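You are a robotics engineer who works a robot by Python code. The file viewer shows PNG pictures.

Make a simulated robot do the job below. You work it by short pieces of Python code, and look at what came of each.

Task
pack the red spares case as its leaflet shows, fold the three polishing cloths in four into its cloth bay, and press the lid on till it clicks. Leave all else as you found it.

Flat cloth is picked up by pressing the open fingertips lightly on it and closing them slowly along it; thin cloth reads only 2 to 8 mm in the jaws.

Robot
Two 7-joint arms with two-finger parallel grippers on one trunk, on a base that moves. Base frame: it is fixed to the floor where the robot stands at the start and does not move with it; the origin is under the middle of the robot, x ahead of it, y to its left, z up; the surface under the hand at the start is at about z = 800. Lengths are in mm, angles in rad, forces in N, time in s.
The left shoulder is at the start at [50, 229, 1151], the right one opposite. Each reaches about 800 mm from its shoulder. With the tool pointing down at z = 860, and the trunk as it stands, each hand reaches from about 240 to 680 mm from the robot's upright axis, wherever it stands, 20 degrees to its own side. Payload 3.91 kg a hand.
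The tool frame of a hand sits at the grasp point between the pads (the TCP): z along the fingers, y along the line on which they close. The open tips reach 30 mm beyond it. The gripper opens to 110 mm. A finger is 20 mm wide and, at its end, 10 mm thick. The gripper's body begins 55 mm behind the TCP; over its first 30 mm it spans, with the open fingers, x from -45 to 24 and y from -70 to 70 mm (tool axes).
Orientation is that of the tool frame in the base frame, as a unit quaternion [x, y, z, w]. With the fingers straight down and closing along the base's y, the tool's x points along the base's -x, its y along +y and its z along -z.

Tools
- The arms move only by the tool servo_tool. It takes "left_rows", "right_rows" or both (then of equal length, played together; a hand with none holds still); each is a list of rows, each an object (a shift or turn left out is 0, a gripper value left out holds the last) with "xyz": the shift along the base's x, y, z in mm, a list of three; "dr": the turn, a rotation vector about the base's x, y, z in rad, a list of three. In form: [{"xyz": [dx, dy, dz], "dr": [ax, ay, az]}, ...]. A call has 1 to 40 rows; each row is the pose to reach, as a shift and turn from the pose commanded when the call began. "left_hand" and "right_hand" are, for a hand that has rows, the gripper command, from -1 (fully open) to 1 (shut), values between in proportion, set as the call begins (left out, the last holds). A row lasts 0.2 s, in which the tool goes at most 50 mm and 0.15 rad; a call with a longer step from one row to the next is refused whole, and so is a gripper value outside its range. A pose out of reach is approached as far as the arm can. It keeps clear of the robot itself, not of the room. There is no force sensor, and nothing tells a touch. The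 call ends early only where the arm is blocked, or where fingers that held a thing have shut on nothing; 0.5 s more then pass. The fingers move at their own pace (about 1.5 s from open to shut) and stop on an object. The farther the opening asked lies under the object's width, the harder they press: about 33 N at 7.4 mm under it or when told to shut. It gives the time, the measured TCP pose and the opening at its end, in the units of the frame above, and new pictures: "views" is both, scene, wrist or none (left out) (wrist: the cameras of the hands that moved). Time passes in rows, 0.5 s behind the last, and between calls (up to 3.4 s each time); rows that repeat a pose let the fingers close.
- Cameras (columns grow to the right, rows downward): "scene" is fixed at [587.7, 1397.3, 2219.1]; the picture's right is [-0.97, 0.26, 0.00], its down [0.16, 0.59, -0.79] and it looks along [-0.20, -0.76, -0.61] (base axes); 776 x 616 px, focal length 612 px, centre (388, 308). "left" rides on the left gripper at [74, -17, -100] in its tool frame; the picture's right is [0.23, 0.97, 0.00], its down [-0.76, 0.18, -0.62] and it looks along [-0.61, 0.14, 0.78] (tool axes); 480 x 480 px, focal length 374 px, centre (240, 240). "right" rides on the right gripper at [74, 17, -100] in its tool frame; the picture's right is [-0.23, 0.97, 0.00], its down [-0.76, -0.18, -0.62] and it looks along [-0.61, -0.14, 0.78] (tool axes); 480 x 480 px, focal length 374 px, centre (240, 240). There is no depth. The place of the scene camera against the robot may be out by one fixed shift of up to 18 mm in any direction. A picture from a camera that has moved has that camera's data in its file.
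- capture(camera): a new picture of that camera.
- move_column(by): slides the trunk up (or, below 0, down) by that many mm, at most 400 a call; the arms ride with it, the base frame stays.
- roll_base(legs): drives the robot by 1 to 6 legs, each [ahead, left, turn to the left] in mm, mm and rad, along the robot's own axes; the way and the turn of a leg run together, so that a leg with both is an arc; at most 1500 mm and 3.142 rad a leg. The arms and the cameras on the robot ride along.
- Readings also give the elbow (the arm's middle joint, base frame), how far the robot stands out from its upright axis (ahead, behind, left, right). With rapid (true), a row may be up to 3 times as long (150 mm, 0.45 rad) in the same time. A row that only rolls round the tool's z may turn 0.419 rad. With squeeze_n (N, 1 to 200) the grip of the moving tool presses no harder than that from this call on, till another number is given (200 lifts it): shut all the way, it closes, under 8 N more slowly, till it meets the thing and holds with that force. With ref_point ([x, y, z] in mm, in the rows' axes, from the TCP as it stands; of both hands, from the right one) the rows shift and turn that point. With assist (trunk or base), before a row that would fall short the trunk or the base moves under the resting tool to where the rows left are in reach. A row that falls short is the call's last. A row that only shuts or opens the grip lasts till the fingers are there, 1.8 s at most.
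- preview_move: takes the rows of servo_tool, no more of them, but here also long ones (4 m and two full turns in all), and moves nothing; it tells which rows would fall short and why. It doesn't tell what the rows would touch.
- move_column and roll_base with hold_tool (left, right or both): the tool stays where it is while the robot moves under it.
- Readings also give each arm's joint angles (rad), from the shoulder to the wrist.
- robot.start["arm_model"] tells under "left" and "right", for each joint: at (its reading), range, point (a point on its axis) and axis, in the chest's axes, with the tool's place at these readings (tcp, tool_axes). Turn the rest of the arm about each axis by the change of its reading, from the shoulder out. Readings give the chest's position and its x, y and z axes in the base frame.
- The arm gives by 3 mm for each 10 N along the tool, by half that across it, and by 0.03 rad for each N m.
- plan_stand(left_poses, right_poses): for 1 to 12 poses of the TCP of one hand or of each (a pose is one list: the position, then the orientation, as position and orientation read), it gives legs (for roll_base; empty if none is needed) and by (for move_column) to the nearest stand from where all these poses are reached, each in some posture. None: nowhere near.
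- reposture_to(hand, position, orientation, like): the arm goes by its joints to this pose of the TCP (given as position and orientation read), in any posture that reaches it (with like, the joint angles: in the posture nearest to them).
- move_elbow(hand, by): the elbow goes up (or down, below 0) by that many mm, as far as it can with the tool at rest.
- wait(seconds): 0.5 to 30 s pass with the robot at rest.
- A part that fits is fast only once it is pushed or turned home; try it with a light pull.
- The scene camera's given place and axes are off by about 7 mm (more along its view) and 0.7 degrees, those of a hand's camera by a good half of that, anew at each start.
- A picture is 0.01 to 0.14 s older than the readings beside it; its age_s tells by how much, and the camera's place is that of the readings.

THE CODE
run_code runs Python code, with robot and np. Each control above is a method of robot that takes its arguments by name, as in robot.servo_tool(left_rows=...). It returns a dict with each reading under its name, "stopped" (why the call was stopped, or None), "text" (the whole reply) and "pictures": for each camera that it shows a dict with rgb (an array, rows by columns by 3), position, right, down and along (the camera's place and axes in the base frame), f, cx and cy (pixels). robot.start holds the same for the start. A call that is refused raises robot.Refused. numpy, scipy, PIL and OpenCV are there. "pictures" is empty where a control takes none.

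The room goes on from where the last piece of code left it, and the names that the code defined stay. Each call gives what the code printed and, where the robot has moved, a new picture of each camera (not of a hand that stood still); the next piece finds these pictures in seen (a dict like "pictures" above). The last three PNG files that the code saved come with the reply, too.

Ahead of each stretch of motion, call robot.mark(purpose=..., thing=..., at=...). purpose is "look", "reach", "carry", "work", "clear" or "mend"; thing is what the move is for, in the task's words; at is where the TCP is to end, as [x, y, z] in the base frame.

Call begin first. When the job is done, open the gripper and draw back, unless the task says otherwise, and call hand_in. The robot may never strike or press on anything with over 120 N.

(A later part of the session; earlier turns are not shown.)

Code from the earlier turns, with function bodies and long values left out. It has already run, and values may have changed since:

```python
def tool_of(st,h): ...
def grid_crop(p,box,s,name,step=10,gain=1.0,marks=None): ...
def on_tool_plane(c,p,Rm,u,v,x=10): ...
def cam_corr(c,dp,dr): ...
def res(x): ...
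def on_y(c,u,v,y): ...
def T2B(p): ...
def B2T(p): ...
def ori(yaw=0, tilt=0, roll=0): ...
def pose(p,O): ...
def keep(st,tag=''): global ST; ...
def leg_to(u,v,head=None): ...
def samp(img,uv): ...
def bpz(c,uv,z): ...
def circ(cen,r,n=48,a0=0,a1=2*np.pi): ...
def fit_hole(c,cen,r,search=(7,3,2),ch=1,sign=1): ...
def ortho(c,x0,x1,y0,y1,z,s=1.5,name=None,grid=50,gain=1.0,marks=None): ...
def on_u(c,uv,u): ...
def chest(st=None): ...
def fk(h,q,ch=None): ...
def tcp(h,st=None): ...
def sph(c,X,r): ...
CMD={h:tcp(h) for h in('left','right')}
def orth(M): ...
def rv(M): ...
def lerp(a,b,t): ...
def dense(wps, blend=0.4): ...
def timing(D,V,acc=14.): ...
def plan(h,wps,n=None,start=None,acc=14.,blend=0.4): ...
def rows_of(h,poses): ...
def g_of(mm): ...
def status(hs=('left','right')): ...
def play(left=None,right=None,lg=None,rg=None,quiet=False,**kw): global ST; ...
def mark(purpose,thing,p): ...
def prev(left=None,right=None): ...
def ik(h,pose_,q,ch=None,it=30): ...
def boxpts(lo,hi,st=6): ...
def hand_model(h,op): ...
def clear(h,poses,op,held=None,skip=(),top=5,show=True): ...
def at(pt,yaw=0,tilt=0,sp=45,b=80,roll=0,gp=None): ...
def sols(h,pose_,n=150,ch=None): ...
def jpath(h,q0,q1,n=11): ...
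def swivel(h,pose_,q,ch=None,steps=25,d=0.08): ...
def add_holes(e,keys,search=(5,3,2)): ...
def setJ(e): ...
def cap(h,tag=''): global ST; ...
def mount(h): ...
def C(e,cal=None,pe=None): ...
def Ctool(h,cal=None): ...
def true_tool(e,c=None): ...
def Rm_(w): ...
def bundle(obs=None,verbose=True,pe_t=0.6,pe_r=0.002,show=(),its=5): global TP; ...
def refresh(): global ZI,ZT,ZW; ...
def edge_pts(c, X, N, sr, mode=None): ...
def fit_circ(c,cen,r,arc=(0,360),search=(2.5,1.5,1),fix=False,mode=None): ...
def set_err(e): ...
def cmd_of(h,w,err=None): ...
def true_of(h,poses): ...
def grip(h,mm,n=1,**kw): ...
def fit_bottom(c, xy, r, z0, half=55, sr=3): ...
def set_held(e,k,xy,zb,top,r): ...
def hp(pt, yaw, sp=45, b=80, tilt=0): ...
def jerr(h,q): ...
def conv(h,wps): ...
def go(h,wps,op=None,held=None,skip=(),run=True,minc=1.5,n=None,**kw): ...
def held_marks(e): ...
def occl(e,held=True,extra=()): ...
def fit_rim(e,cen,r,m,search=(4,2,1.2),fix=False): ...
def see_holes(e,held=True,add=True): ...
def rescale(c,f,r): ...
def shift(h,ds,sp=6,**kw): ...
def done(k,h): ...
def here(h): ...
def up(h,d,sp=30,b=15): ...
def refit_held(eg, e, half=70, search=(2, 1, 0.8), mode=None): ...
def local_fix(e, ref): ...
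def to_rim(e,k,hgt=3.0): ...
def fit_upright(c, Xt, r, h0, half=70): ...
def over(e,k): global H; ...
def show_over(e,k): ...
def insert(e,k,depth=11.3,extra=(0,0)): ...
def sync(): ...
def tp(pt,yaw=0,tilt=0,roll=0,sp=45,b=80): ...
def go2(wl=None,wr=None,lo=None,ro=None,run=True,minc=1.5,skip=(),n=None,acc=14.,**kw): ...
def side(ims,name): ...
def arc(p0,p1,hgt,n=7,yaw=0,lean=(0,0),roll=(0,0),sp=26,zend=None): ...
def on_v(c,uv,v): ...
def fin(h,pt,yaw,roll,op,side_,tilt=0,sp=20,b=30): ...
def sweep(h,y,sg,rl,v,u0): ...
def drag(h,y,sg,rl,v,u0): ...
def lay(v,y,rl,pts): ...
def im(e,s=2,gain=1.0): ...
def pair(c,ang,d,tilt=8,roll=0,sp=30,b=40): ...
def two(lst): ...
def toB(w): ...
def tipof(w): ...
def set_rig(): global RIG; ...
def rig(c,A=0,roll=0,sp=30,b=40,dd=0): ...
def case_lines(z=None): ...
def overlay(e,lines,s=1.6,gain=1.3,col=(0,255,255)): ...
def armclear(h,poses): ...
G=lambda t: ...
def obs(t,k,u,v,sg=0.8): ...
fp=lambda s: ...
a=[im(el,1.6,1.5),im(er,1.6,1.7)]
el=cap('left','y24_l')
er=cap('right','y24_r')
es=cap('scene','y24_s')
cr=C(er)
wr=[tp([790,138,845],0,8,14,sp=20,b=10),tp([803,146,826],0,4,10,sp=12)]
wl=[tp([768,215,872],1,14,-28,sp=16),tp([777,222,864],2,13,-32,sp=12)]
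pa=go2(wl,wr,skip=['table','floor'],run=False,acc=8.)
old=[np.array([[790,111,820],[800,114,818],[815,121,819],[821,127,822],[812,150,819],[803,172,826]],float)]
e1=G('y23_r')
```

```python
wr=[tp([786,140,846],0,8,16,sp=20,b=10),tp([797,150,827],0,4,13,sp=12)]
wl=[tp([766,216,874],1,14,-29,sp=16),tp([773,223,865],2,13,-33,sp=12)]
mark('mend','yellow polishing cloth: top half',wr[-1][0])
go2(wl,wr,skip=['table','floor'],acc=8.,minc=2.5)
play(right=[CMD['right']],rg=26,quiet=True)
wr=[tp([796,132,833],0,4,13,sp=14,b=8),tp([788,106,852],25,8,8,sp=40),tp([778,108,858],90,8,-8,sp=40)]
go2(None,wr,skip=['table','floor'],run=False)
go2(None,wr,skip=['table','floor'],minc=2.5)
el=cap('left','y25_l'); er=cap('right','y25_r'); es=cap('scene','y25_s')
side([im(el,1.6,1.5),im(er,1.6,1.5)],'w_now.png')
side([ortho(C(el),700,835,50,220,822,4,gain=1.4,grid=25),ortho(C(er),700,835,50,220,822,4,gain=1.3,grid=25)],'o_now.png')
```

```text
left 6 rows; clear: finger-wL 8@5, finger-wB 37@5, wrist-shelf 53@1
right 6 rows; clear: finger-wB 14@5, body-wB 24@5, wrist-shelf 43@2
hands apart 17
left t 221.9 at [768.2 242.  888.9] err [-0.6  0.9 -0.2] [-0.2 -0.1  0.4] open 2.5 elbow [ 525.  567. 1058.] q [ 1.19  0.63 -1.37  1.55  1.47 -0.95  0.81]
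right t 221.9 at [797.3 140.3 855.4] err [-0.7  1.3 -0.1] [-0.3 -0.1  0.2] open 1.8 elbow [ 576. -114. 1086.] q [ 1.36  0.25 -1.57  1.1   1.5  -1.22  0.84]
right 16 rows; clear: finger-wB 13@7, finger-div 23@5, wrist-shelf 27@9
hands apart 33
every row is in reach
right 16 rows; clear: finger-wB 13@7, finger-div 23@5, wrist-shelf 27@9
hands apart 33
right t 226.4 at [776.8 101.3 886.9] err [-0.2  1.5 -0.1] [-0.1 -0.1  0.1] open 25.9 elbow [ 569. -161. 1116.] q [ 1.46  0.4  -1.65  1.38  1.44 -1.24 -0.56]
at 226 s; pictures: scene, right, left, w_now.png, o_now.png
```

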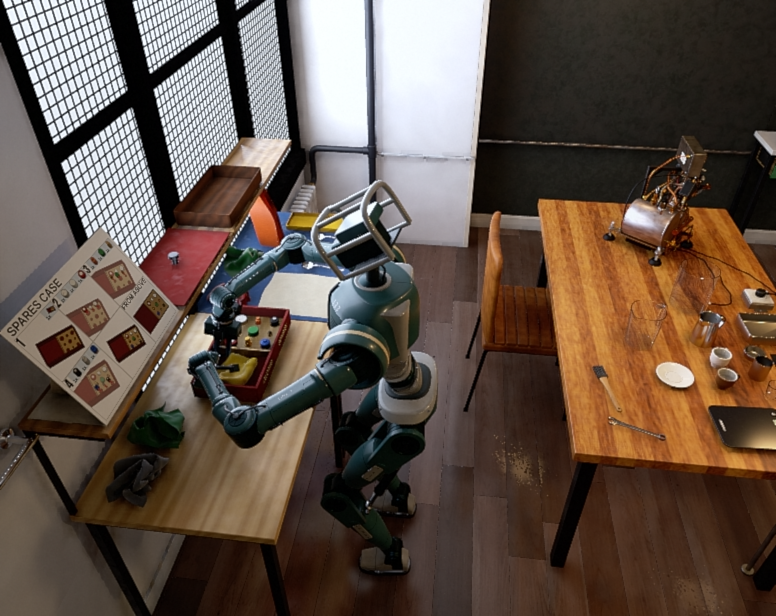

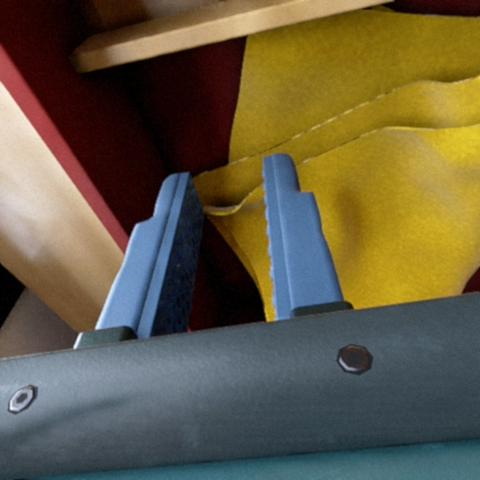

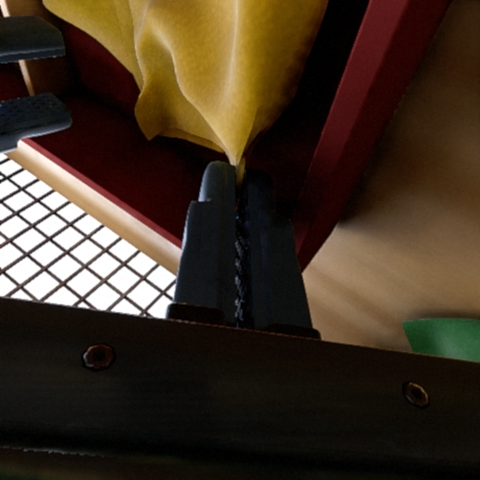

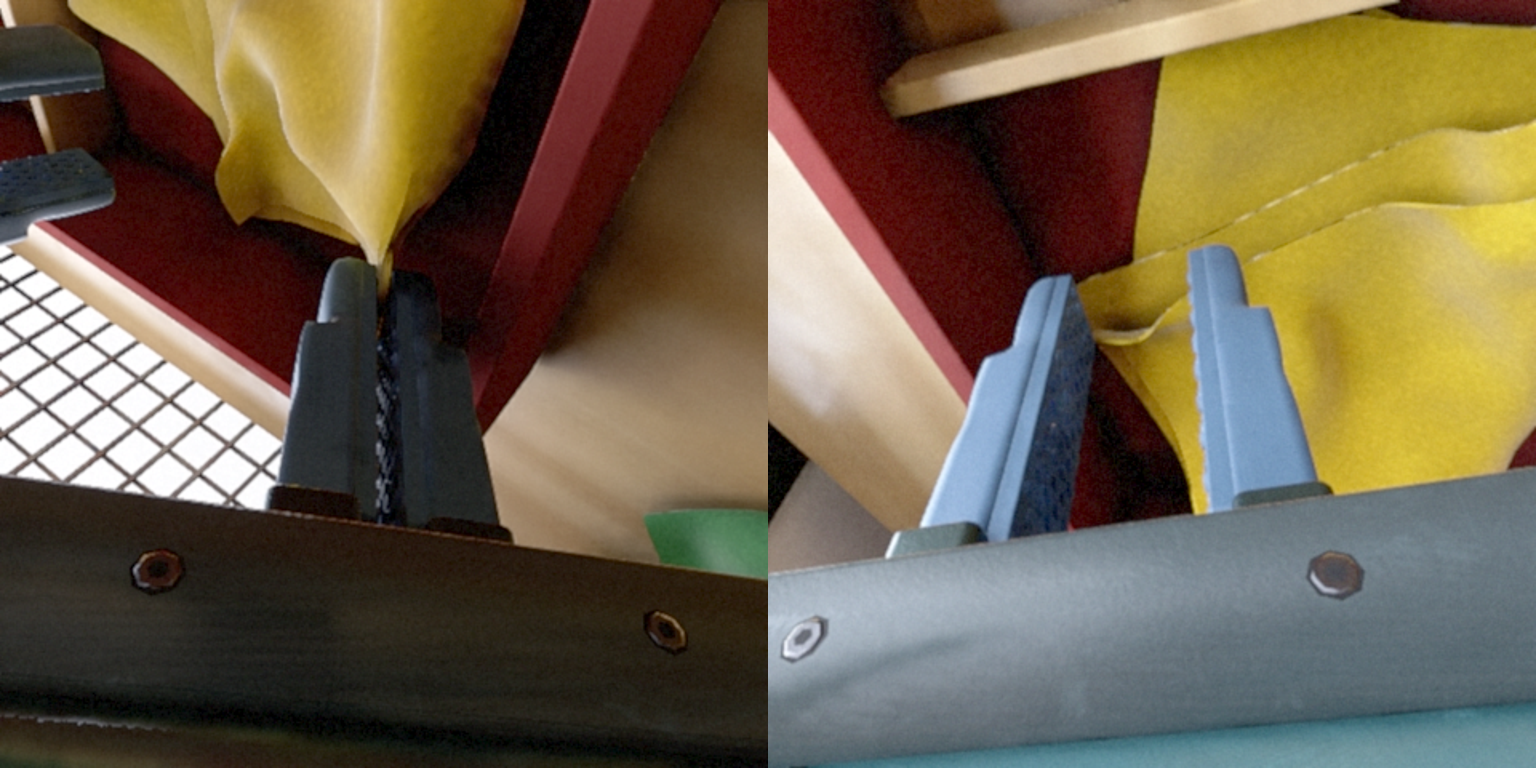

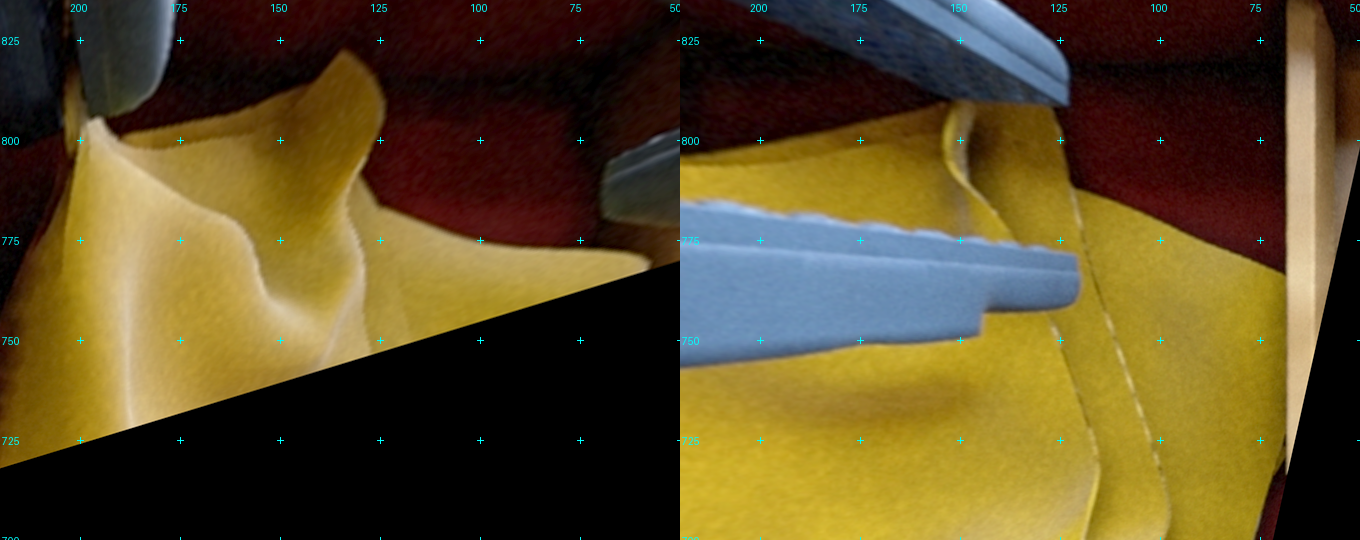

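```python
wr=[tp([776,128,836],100,8,-2,sp=18,b=6),tp([775.5,131.5,820.3],102,8,0,sp=7)]
mark('mend','yellow polishing cloth: free corners',wr[-1][0])
go2(None,wr,ro=22,skip=['table','floor'],minc=2.5,acc=8.)
er=cap('right','y26_r'); el=cap('left','y26_l')
cr=C(er); p,Q=true_tool(er); o=er['open']/2
side([ortho(cr,740,825,90,175,821,8,gain=1.5,grid=10,marks=[fp(1),fp(-1)]),ortho(C(el),740,825,90,175,821,8,gain=1.5,grid=10,marks=[fp(1),fp(-1)])],'o_now.png')
```

```text
right 7 rows; clear: finger-wB 15@6, body-wB 29@6, wrist-shelf 30@0
hands apart 56
right t 228.0 at [779.  123.8 850.9] err [-0.3  0.6  1.6] [ 0.2  0.2 -0.1] open 22.0 elbow [ 578. -113. 1092.] q [ 1.38  0.25 -1.62  1.1   1.56 -1.32 -0.93]
at 228 s; pictures: scene, right, o_now.png
```

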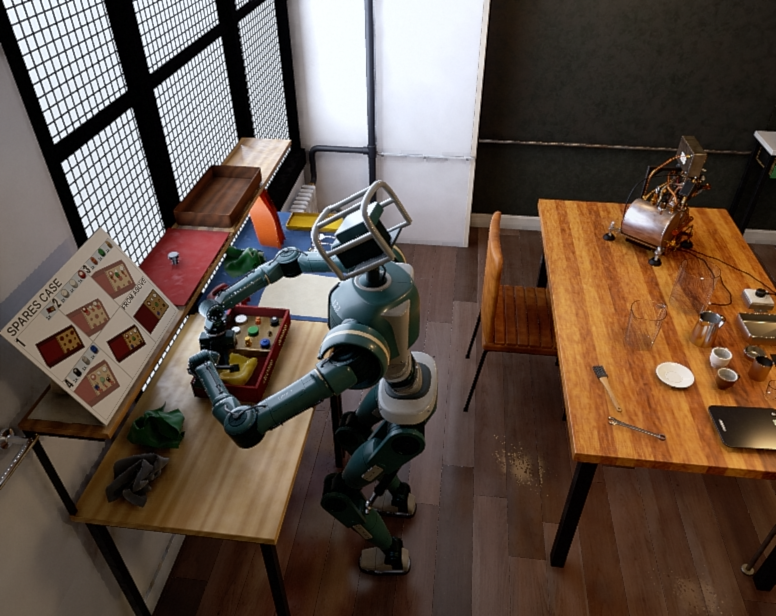

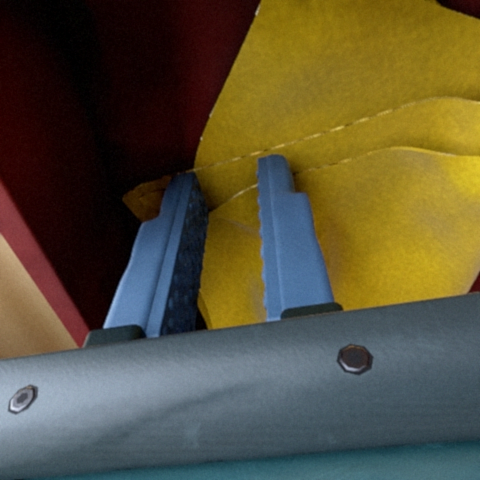

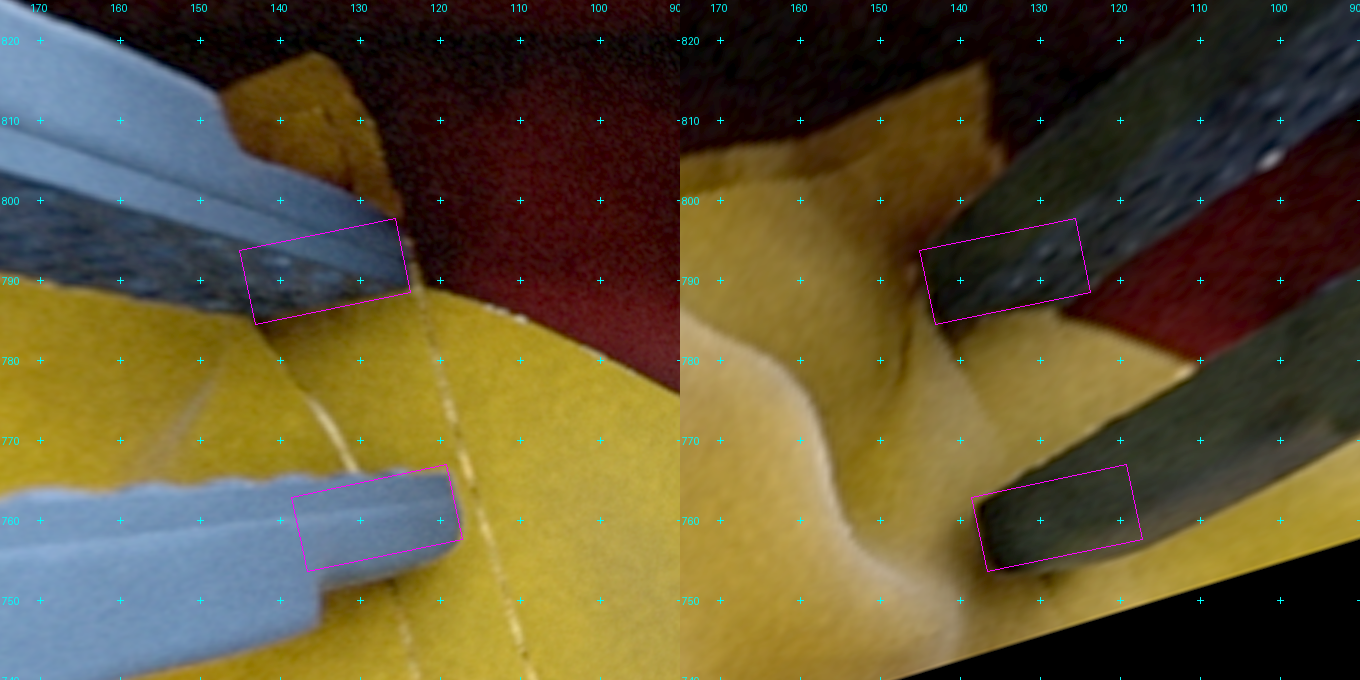

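```python
go2(None,[tp([775.5,131.5,819.2],102,8,4,sp=6)],skip=['table','floor'],minc=2.5,acc=8.)
play(right=[CMD['right']],rg=0,squeeze_n=25)
er=cap('right','y27_r'); el=cap('left','y27_l')
cr=C(er); p,Q=true_tool(er); o=er['open']/2
side([ortho(cr,740,825,90,175,821,8,gain=1.5,grid=10,marks=[fp(1),fp(-1)]),ortho(C(el),740,825,90,175,821,8,gain=1.5,grid=10,marks=[fp(1),fp(-1)])],'o_now.png')
side([im(el,1.6,1.5),im(er,1.6,1.5)],'w_now.png')
```

```text
right 4 rows; clear: finger-wB 13@3, body-wB 25@3, neck-wB 50@3
hands apart 56
right t 229.3 at [781.1 124.3 850.7] err [0.  0.8 2.6] [ 0.4 -0.1 -0. ] open 21.6 elbow [ 580.  -98. 1091.] q [ 1.38  0.2  -1.61  0.99  1.61 -1.38 -1.  ]
right t 230.4 at [781.4 125.  850.3] err [0.3 1.4 2.2] [ 0.3 -0.3  0. ] open 0.0 elbow [ 581.  -98. 1095.] q [ 1.39  0.2  -1.64  0.99  1.64 -1.36 -1.  ]
at 230 s; pictures: scene, right, o_now.png, w_now.png
```

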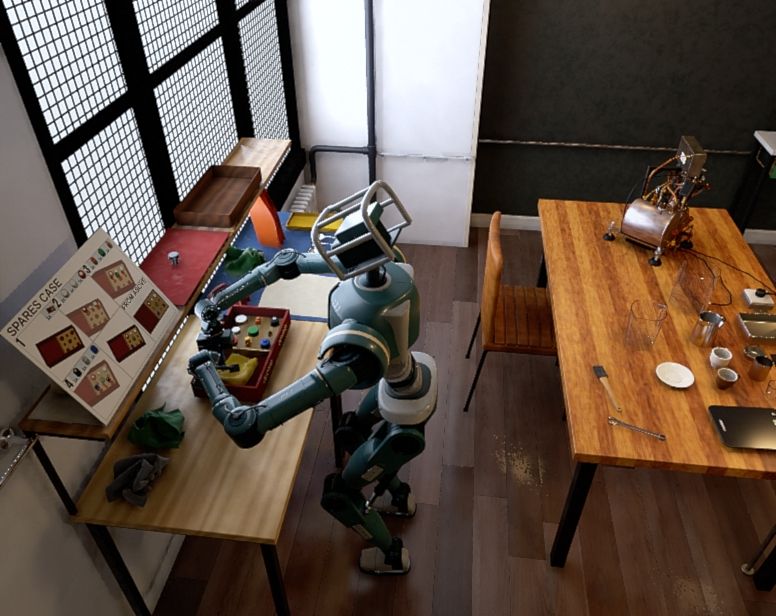

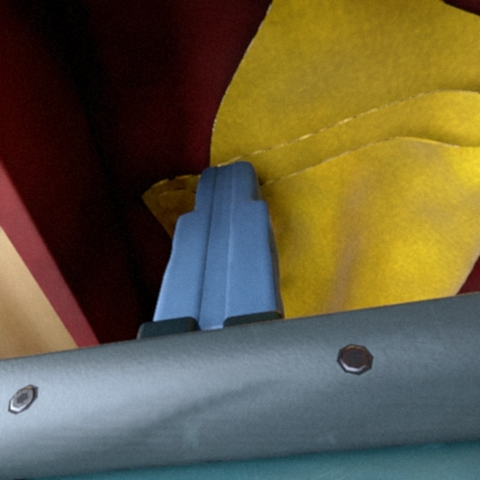

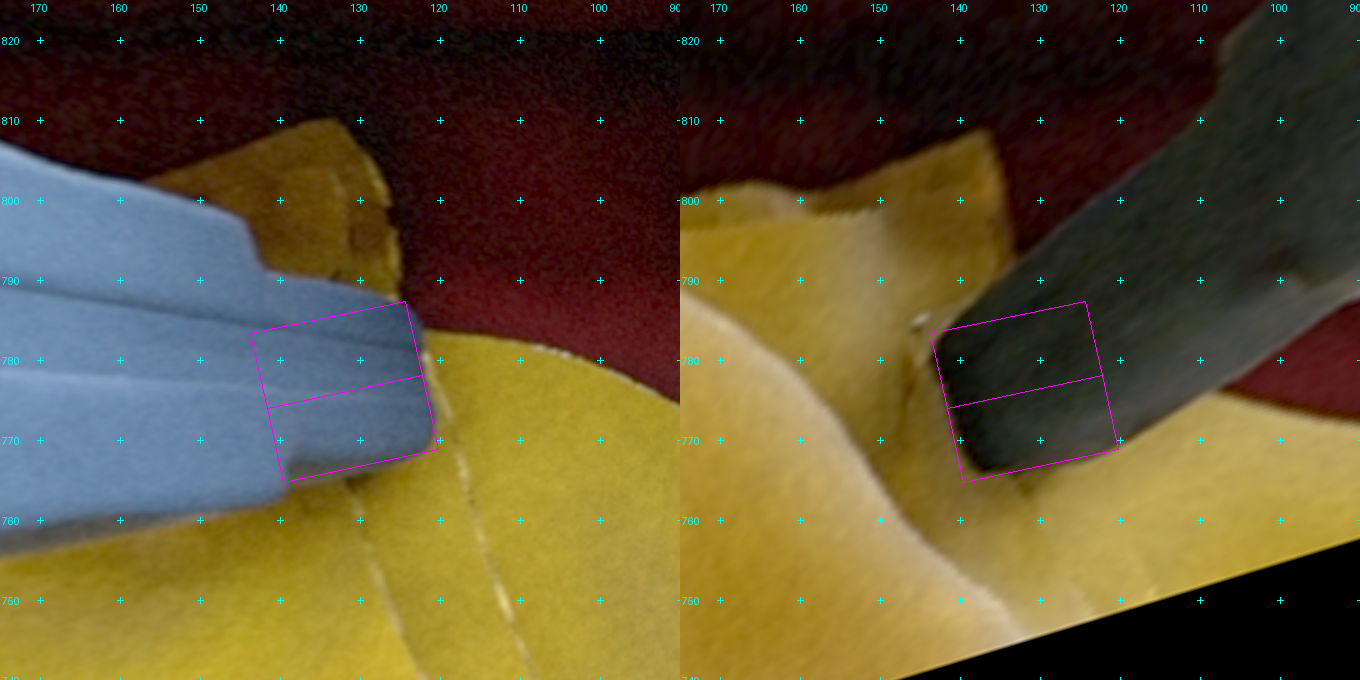

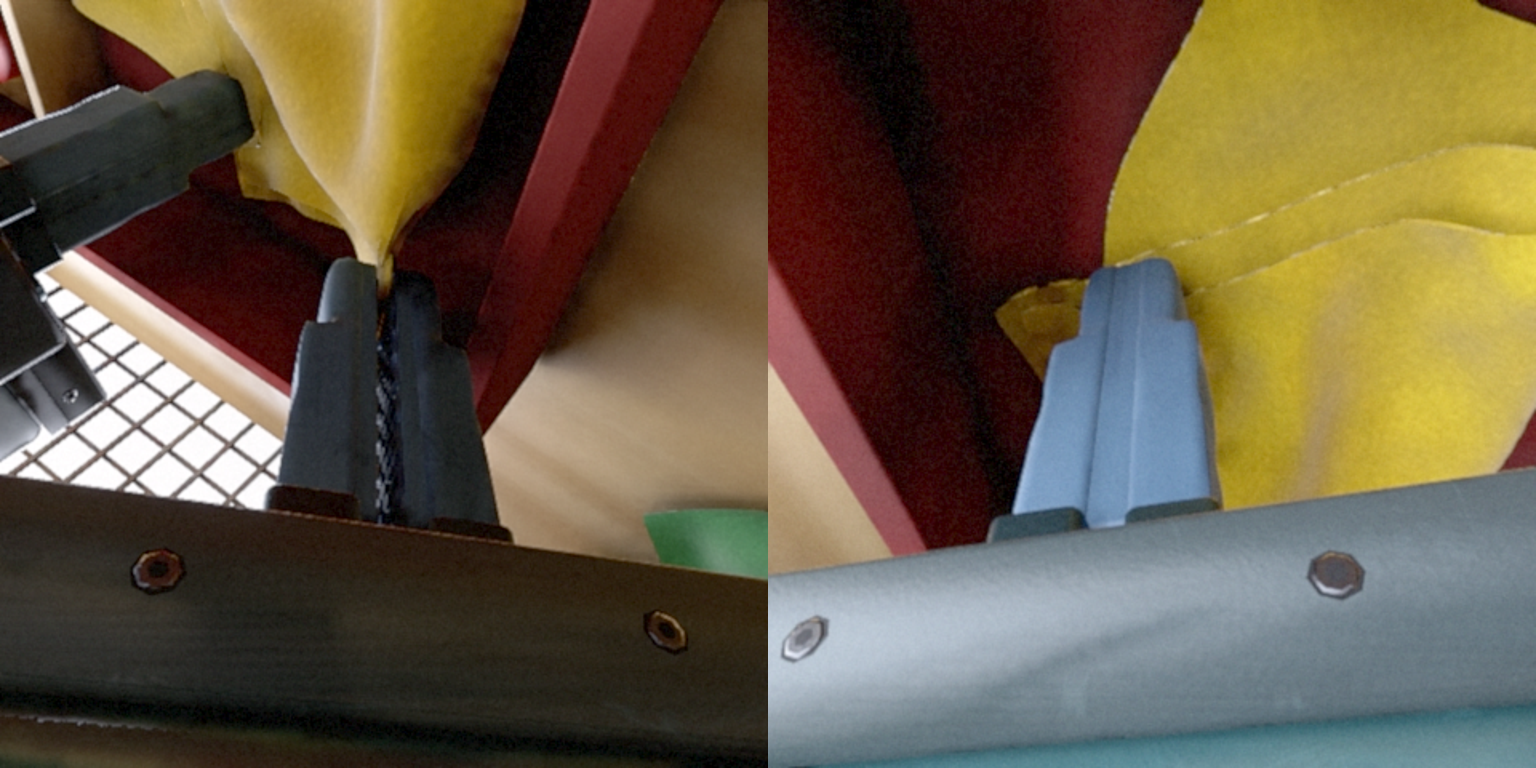

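```python
go('right',[tp([775.5,131.5,829],102,8,4,sp=10)],skip=['table','floor'],minc=2.5)
play(right=[CMD['right']],rg=39,quiet=True)
go2(None,[tp([773.5,132.5,818.7],102,8,3.3,sp=6)],skip=['table','floor'],minc=2.5,acc=8.)
er=cap('right','y28_r'); el=cap('left','y28_l')
cr=C(er); p,Q=true_tool(er); o=er['open']/2
side([ortho(cr,730,825,90,175,821,8,gain=1.5,grid=10,marks=[fp(1),fp(-1)]),ortho(C(el),730,825,90,175,821,8,gain=1.5,grid=10,marks=[fp(1),fp(-1)])],'o_now.png')
```

```text
2 rows; clear: finger-wB 25@0, body-wB 30@0, wrist-shelf 50@1, neck-wB 54@0, finger-div 55@0
right t 231.1 at [779.8 124.3 857.6] err [-1.3  0.7 -0.3] [ 0.2 -0.1 -0. ] open 0.0 elbow [ 581. -101. 1098.] q [ 1.4   0.21 -1.64  1.01  1.64 -1.38 -0.99]
right 2 rows; clear: finger-wB 7@0, body-wB 25@1, neck-wB 51@1
hands apart 54
right t 232.8 at [778.7 125.9 850.8] err [-0.2  1.4  3.3] [-0.1 -0.3 -0.1] open 38.9 elbow [ 581. -100. 1095.] q [ 1.39  0.2  -1.64  1.02  1.62 -1.36 -0.97]
at 233 s; pictures: scene, right, o_now.png
```

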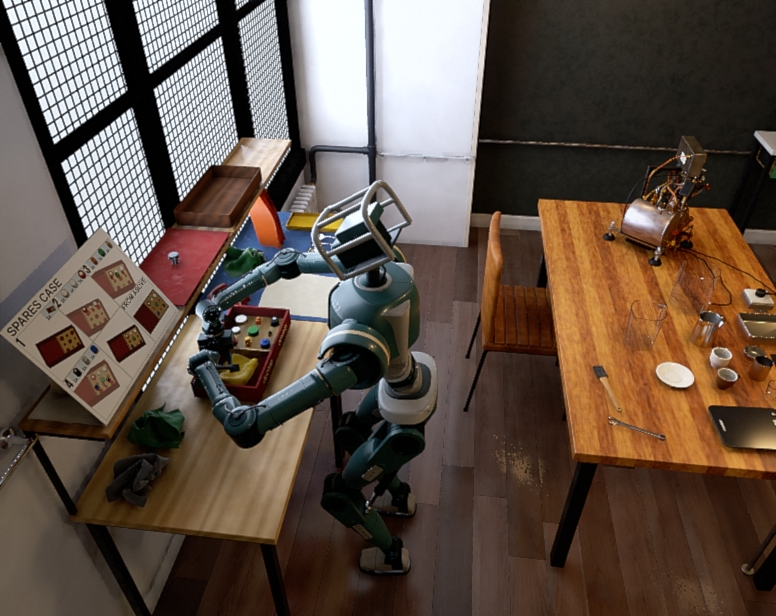

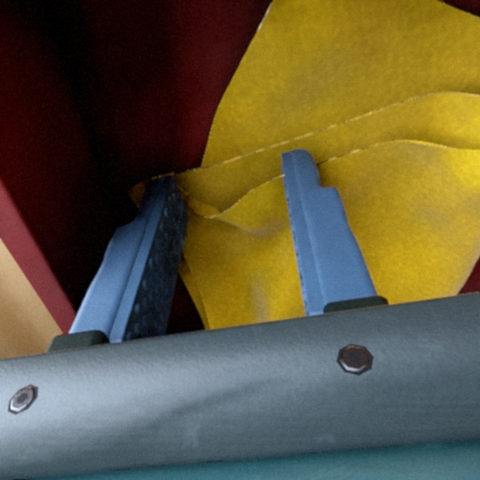

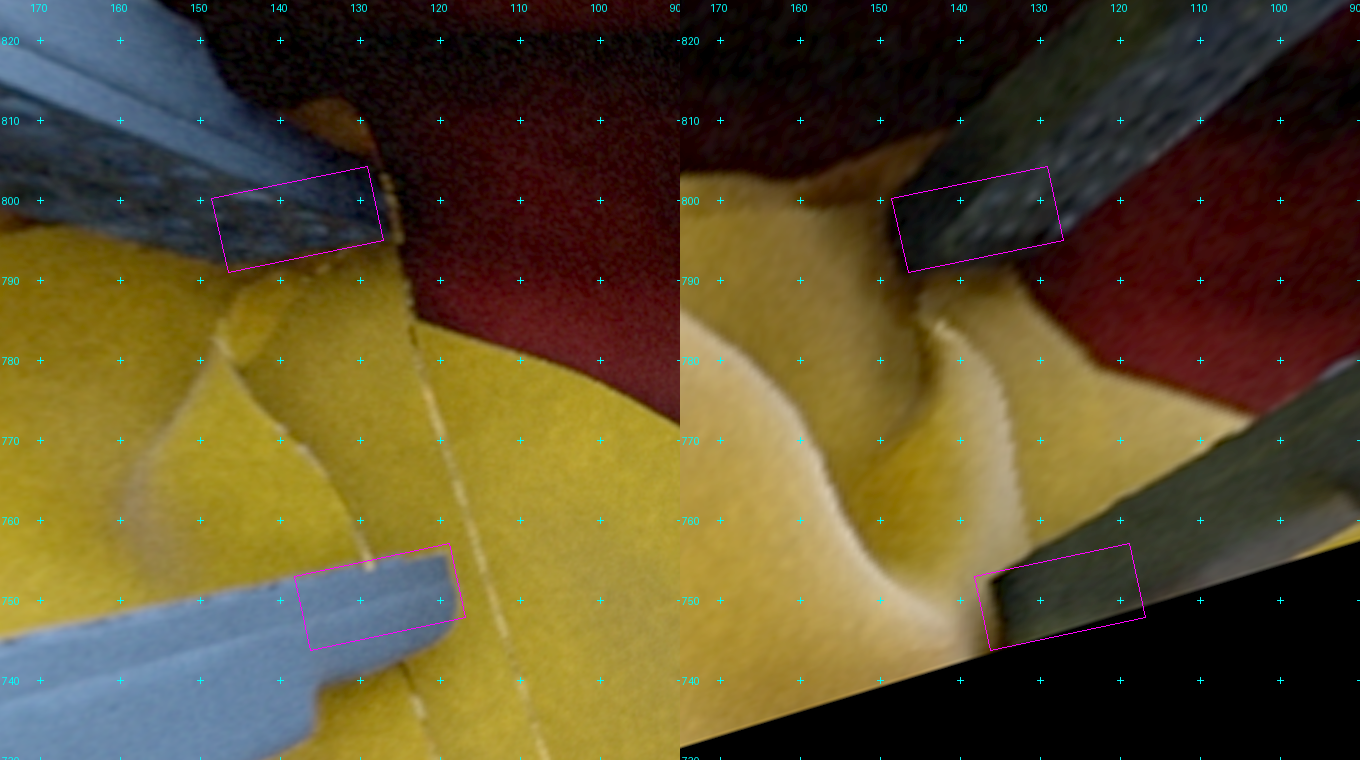

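```python
play(right=[CMD['right']],rg=0,squeeze_n=25)
er=cap('right','y29_r'); el=cap('left','y29_l')
cr=C(er); p,Q=true_tool(er); o=er['open']/2
side([ortho(cr,730,825,90,175,821,8,gain=1.5,grid=10,marks=[fp(1),fp(-1)]),ortho(C(el),730,825,90,175,821,8,gain=1.5,grid=10,marks=[fp(1),fp(-1)])],'o_now.png')
side([im(el,1.6,1.5),im(er,1.6,1.5)],'w_now.png')
```

```text
right t 234.7 at [778.2 126.3 851.2] err [-0.6  1.8  3.7] [ 0.4 -0.3 -0.1] open 5.8 elbow [ 581. -102. 1095.] q [ 1.39  0.21 -1.64  1.03  1.62 -1.35 -0.97]
at 235 s; pictures: scene, right, o_now.png, w_now.png
```

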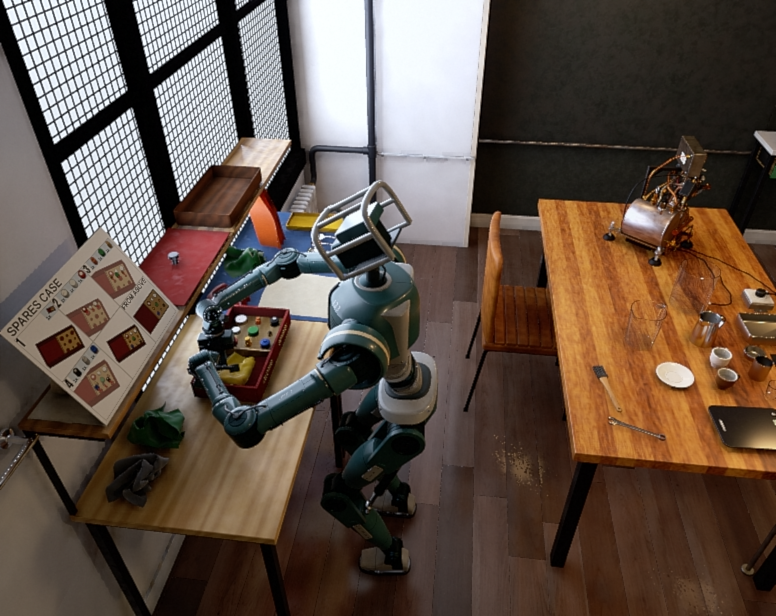

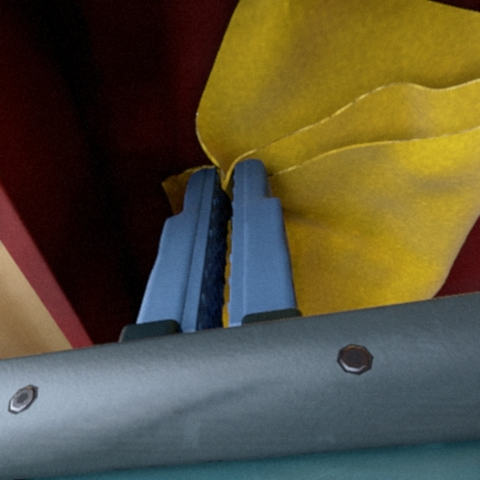

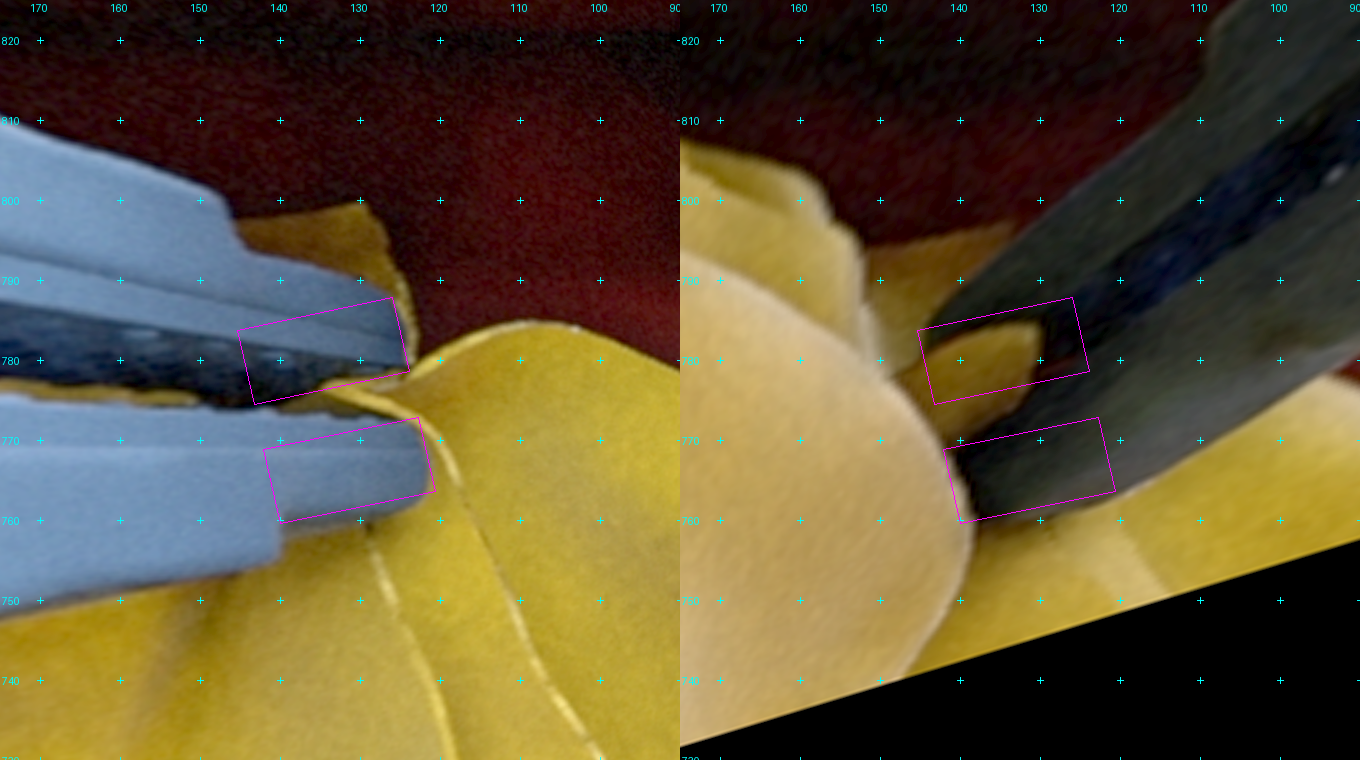

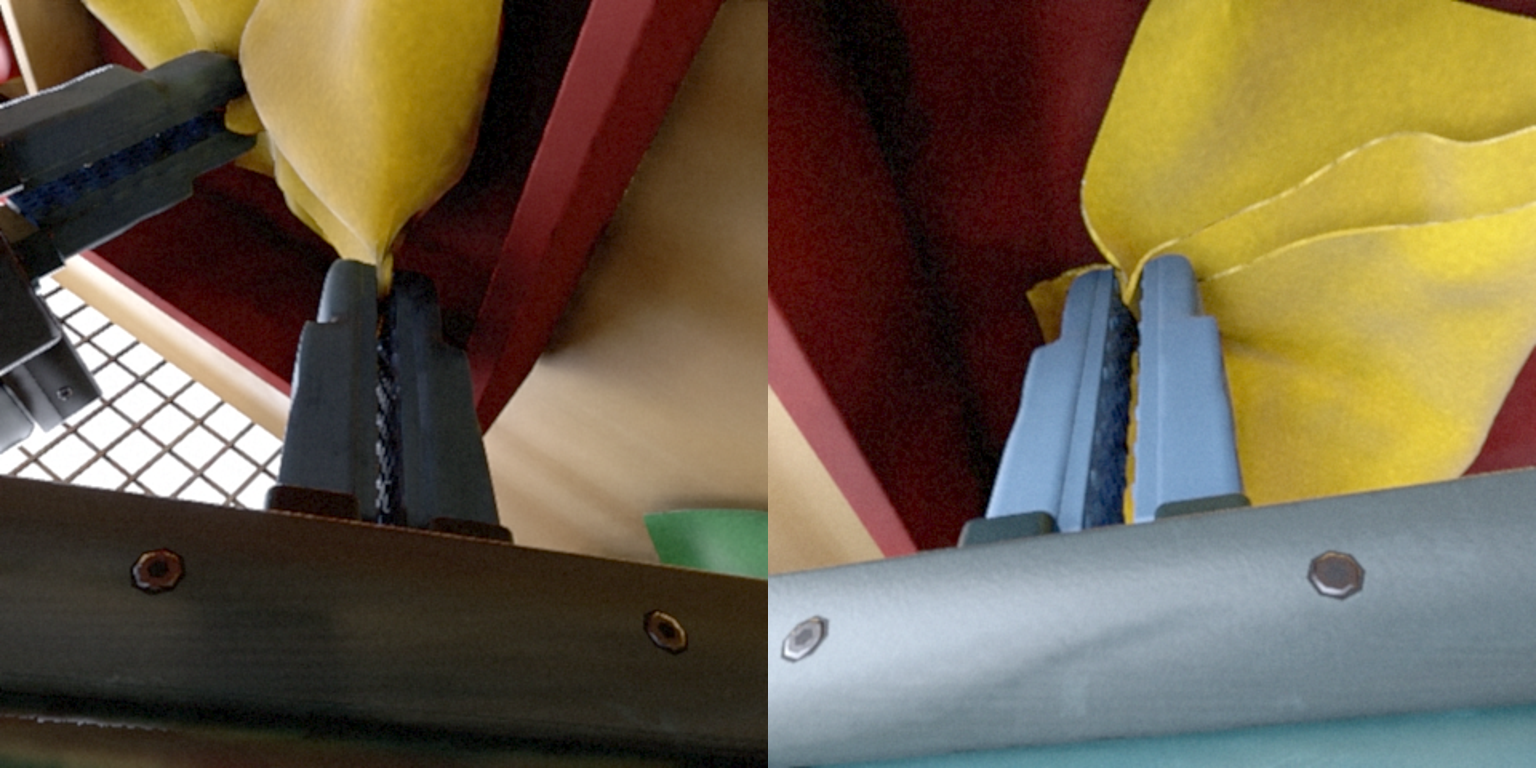

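```python
mark('mend','yellow polishing cloth: top half',[700,240,1000])
play(right=[CMD['right']],rg=39,quiet=True)
wr=[tp([773,131,840],102,8,2,sp=20,b=10),tp([745,85,890],95,22,-8,sp=36),tp([705,45,925],90,42,0,sp=36)]
wl=[tp([773,224,868],2,14,-34,sp=6,b=3),tp([750,224,920],0,35,-45,sp=30),tp([712,218,985],0,65,-55,sp=30)]
pa=go2(wl,wr,ro=50,skip=['table','floor'],run=False)
for h in pa: armclear(h,pa[h])
er=cap('right','y30_r'); im(er,1.6,1.5).save('w_now.png')
```

```text
left 14 rows; clear: finger-wL 8@0, finger-wB 37@0, body-wL 55@0
right 14 rows; clear: finger-wB 4@0, wrist-shelf 23@4, body-wB 32@0
hands apart 57
every row is in reach
left arm clear 58 @ 0 ik err 0.2 q end [ 0.94  0.99 -1.23  2.1   0.95 -0.25  0.6 ] elbow [ 434.  650. 1046.]
right arm clear 14 @ 4 ik err 0.2 q end [ 1.27  0.92 -1.37  1.69  1.97 -1.09 -0.97] elbow [ 472. -292. 1096.]
at 235 s; pictures: scene, right, w_now.png
```

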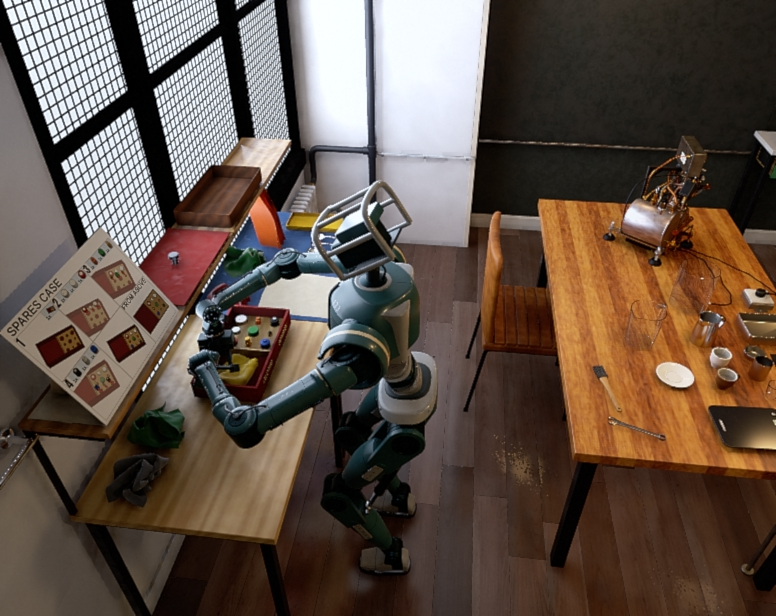

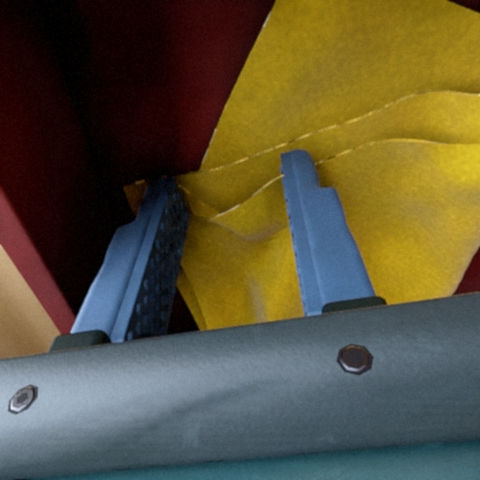

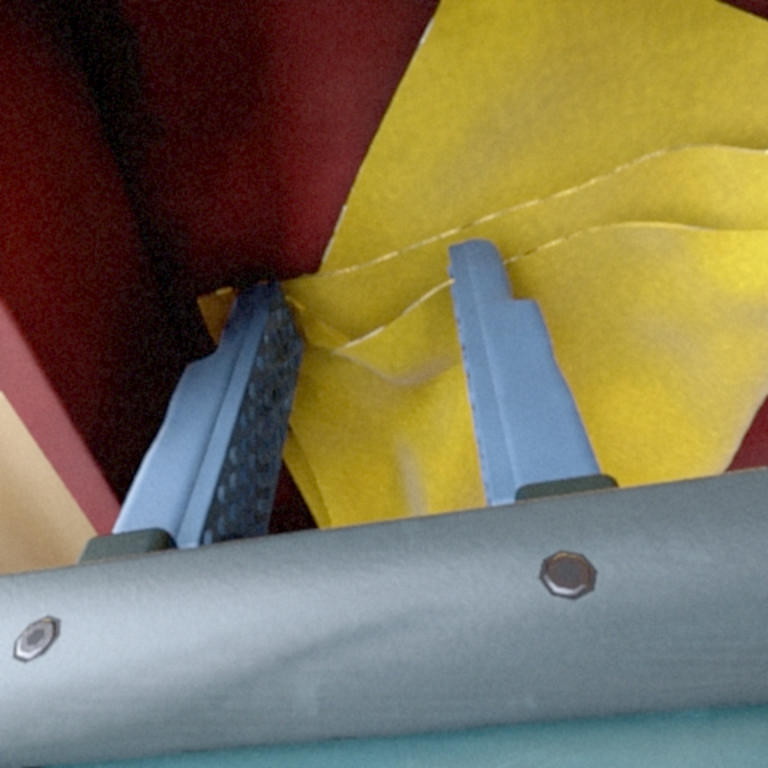

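```python
wr=[tp([771,131,838],102,8,-3,sp=20,b=10),tp([738,85,886],95,24,-10,sp=36),tp([705,45,925],90,42,0,sp=36)]
go2(wl,wr,skip=['table','floor'],minc=4)
el=cap('left','y31_l'); er=cap('right','y31_r'); es=cap('scene','y31_s')
side([im(el,1.6,1.5),im(er,1.6,1.3)],'w_now.png')
grid_crop(es,(170,290,310,420),7,'s_now.png',20,gain=1.3)
```

```text
left 14 rows; clear: finger-wL 8@0, finger-wB 37@0, body-wL 55@0
right 14 rows; clear: finger-wB 10@0, body-wB 30@0, finger-div 35@6
hands apart 57
left t 238.6 at [698.8 244.3 992.6] err [-0.5  0.7  0.1] [0.1 0.1 0.1] open 2.5 elbow [ 433.  649. 1044.] q [ 0.92  0.99 -1.21  2.1   0.95 -0.26  0.6 ]
right t 238.6 at [706.5  23.7 947.2] err [-0.7  1.5  0.4] [-0.2 -0.2 -0.1] open 38.9 elbow [ 472. -293. 1097.] q [ 1.28  0.92 -1.37  1.7   1.96 -1.08 -0.96]
at 239 s; pictures: scene, right, left, w_now.png, s_now.png
```

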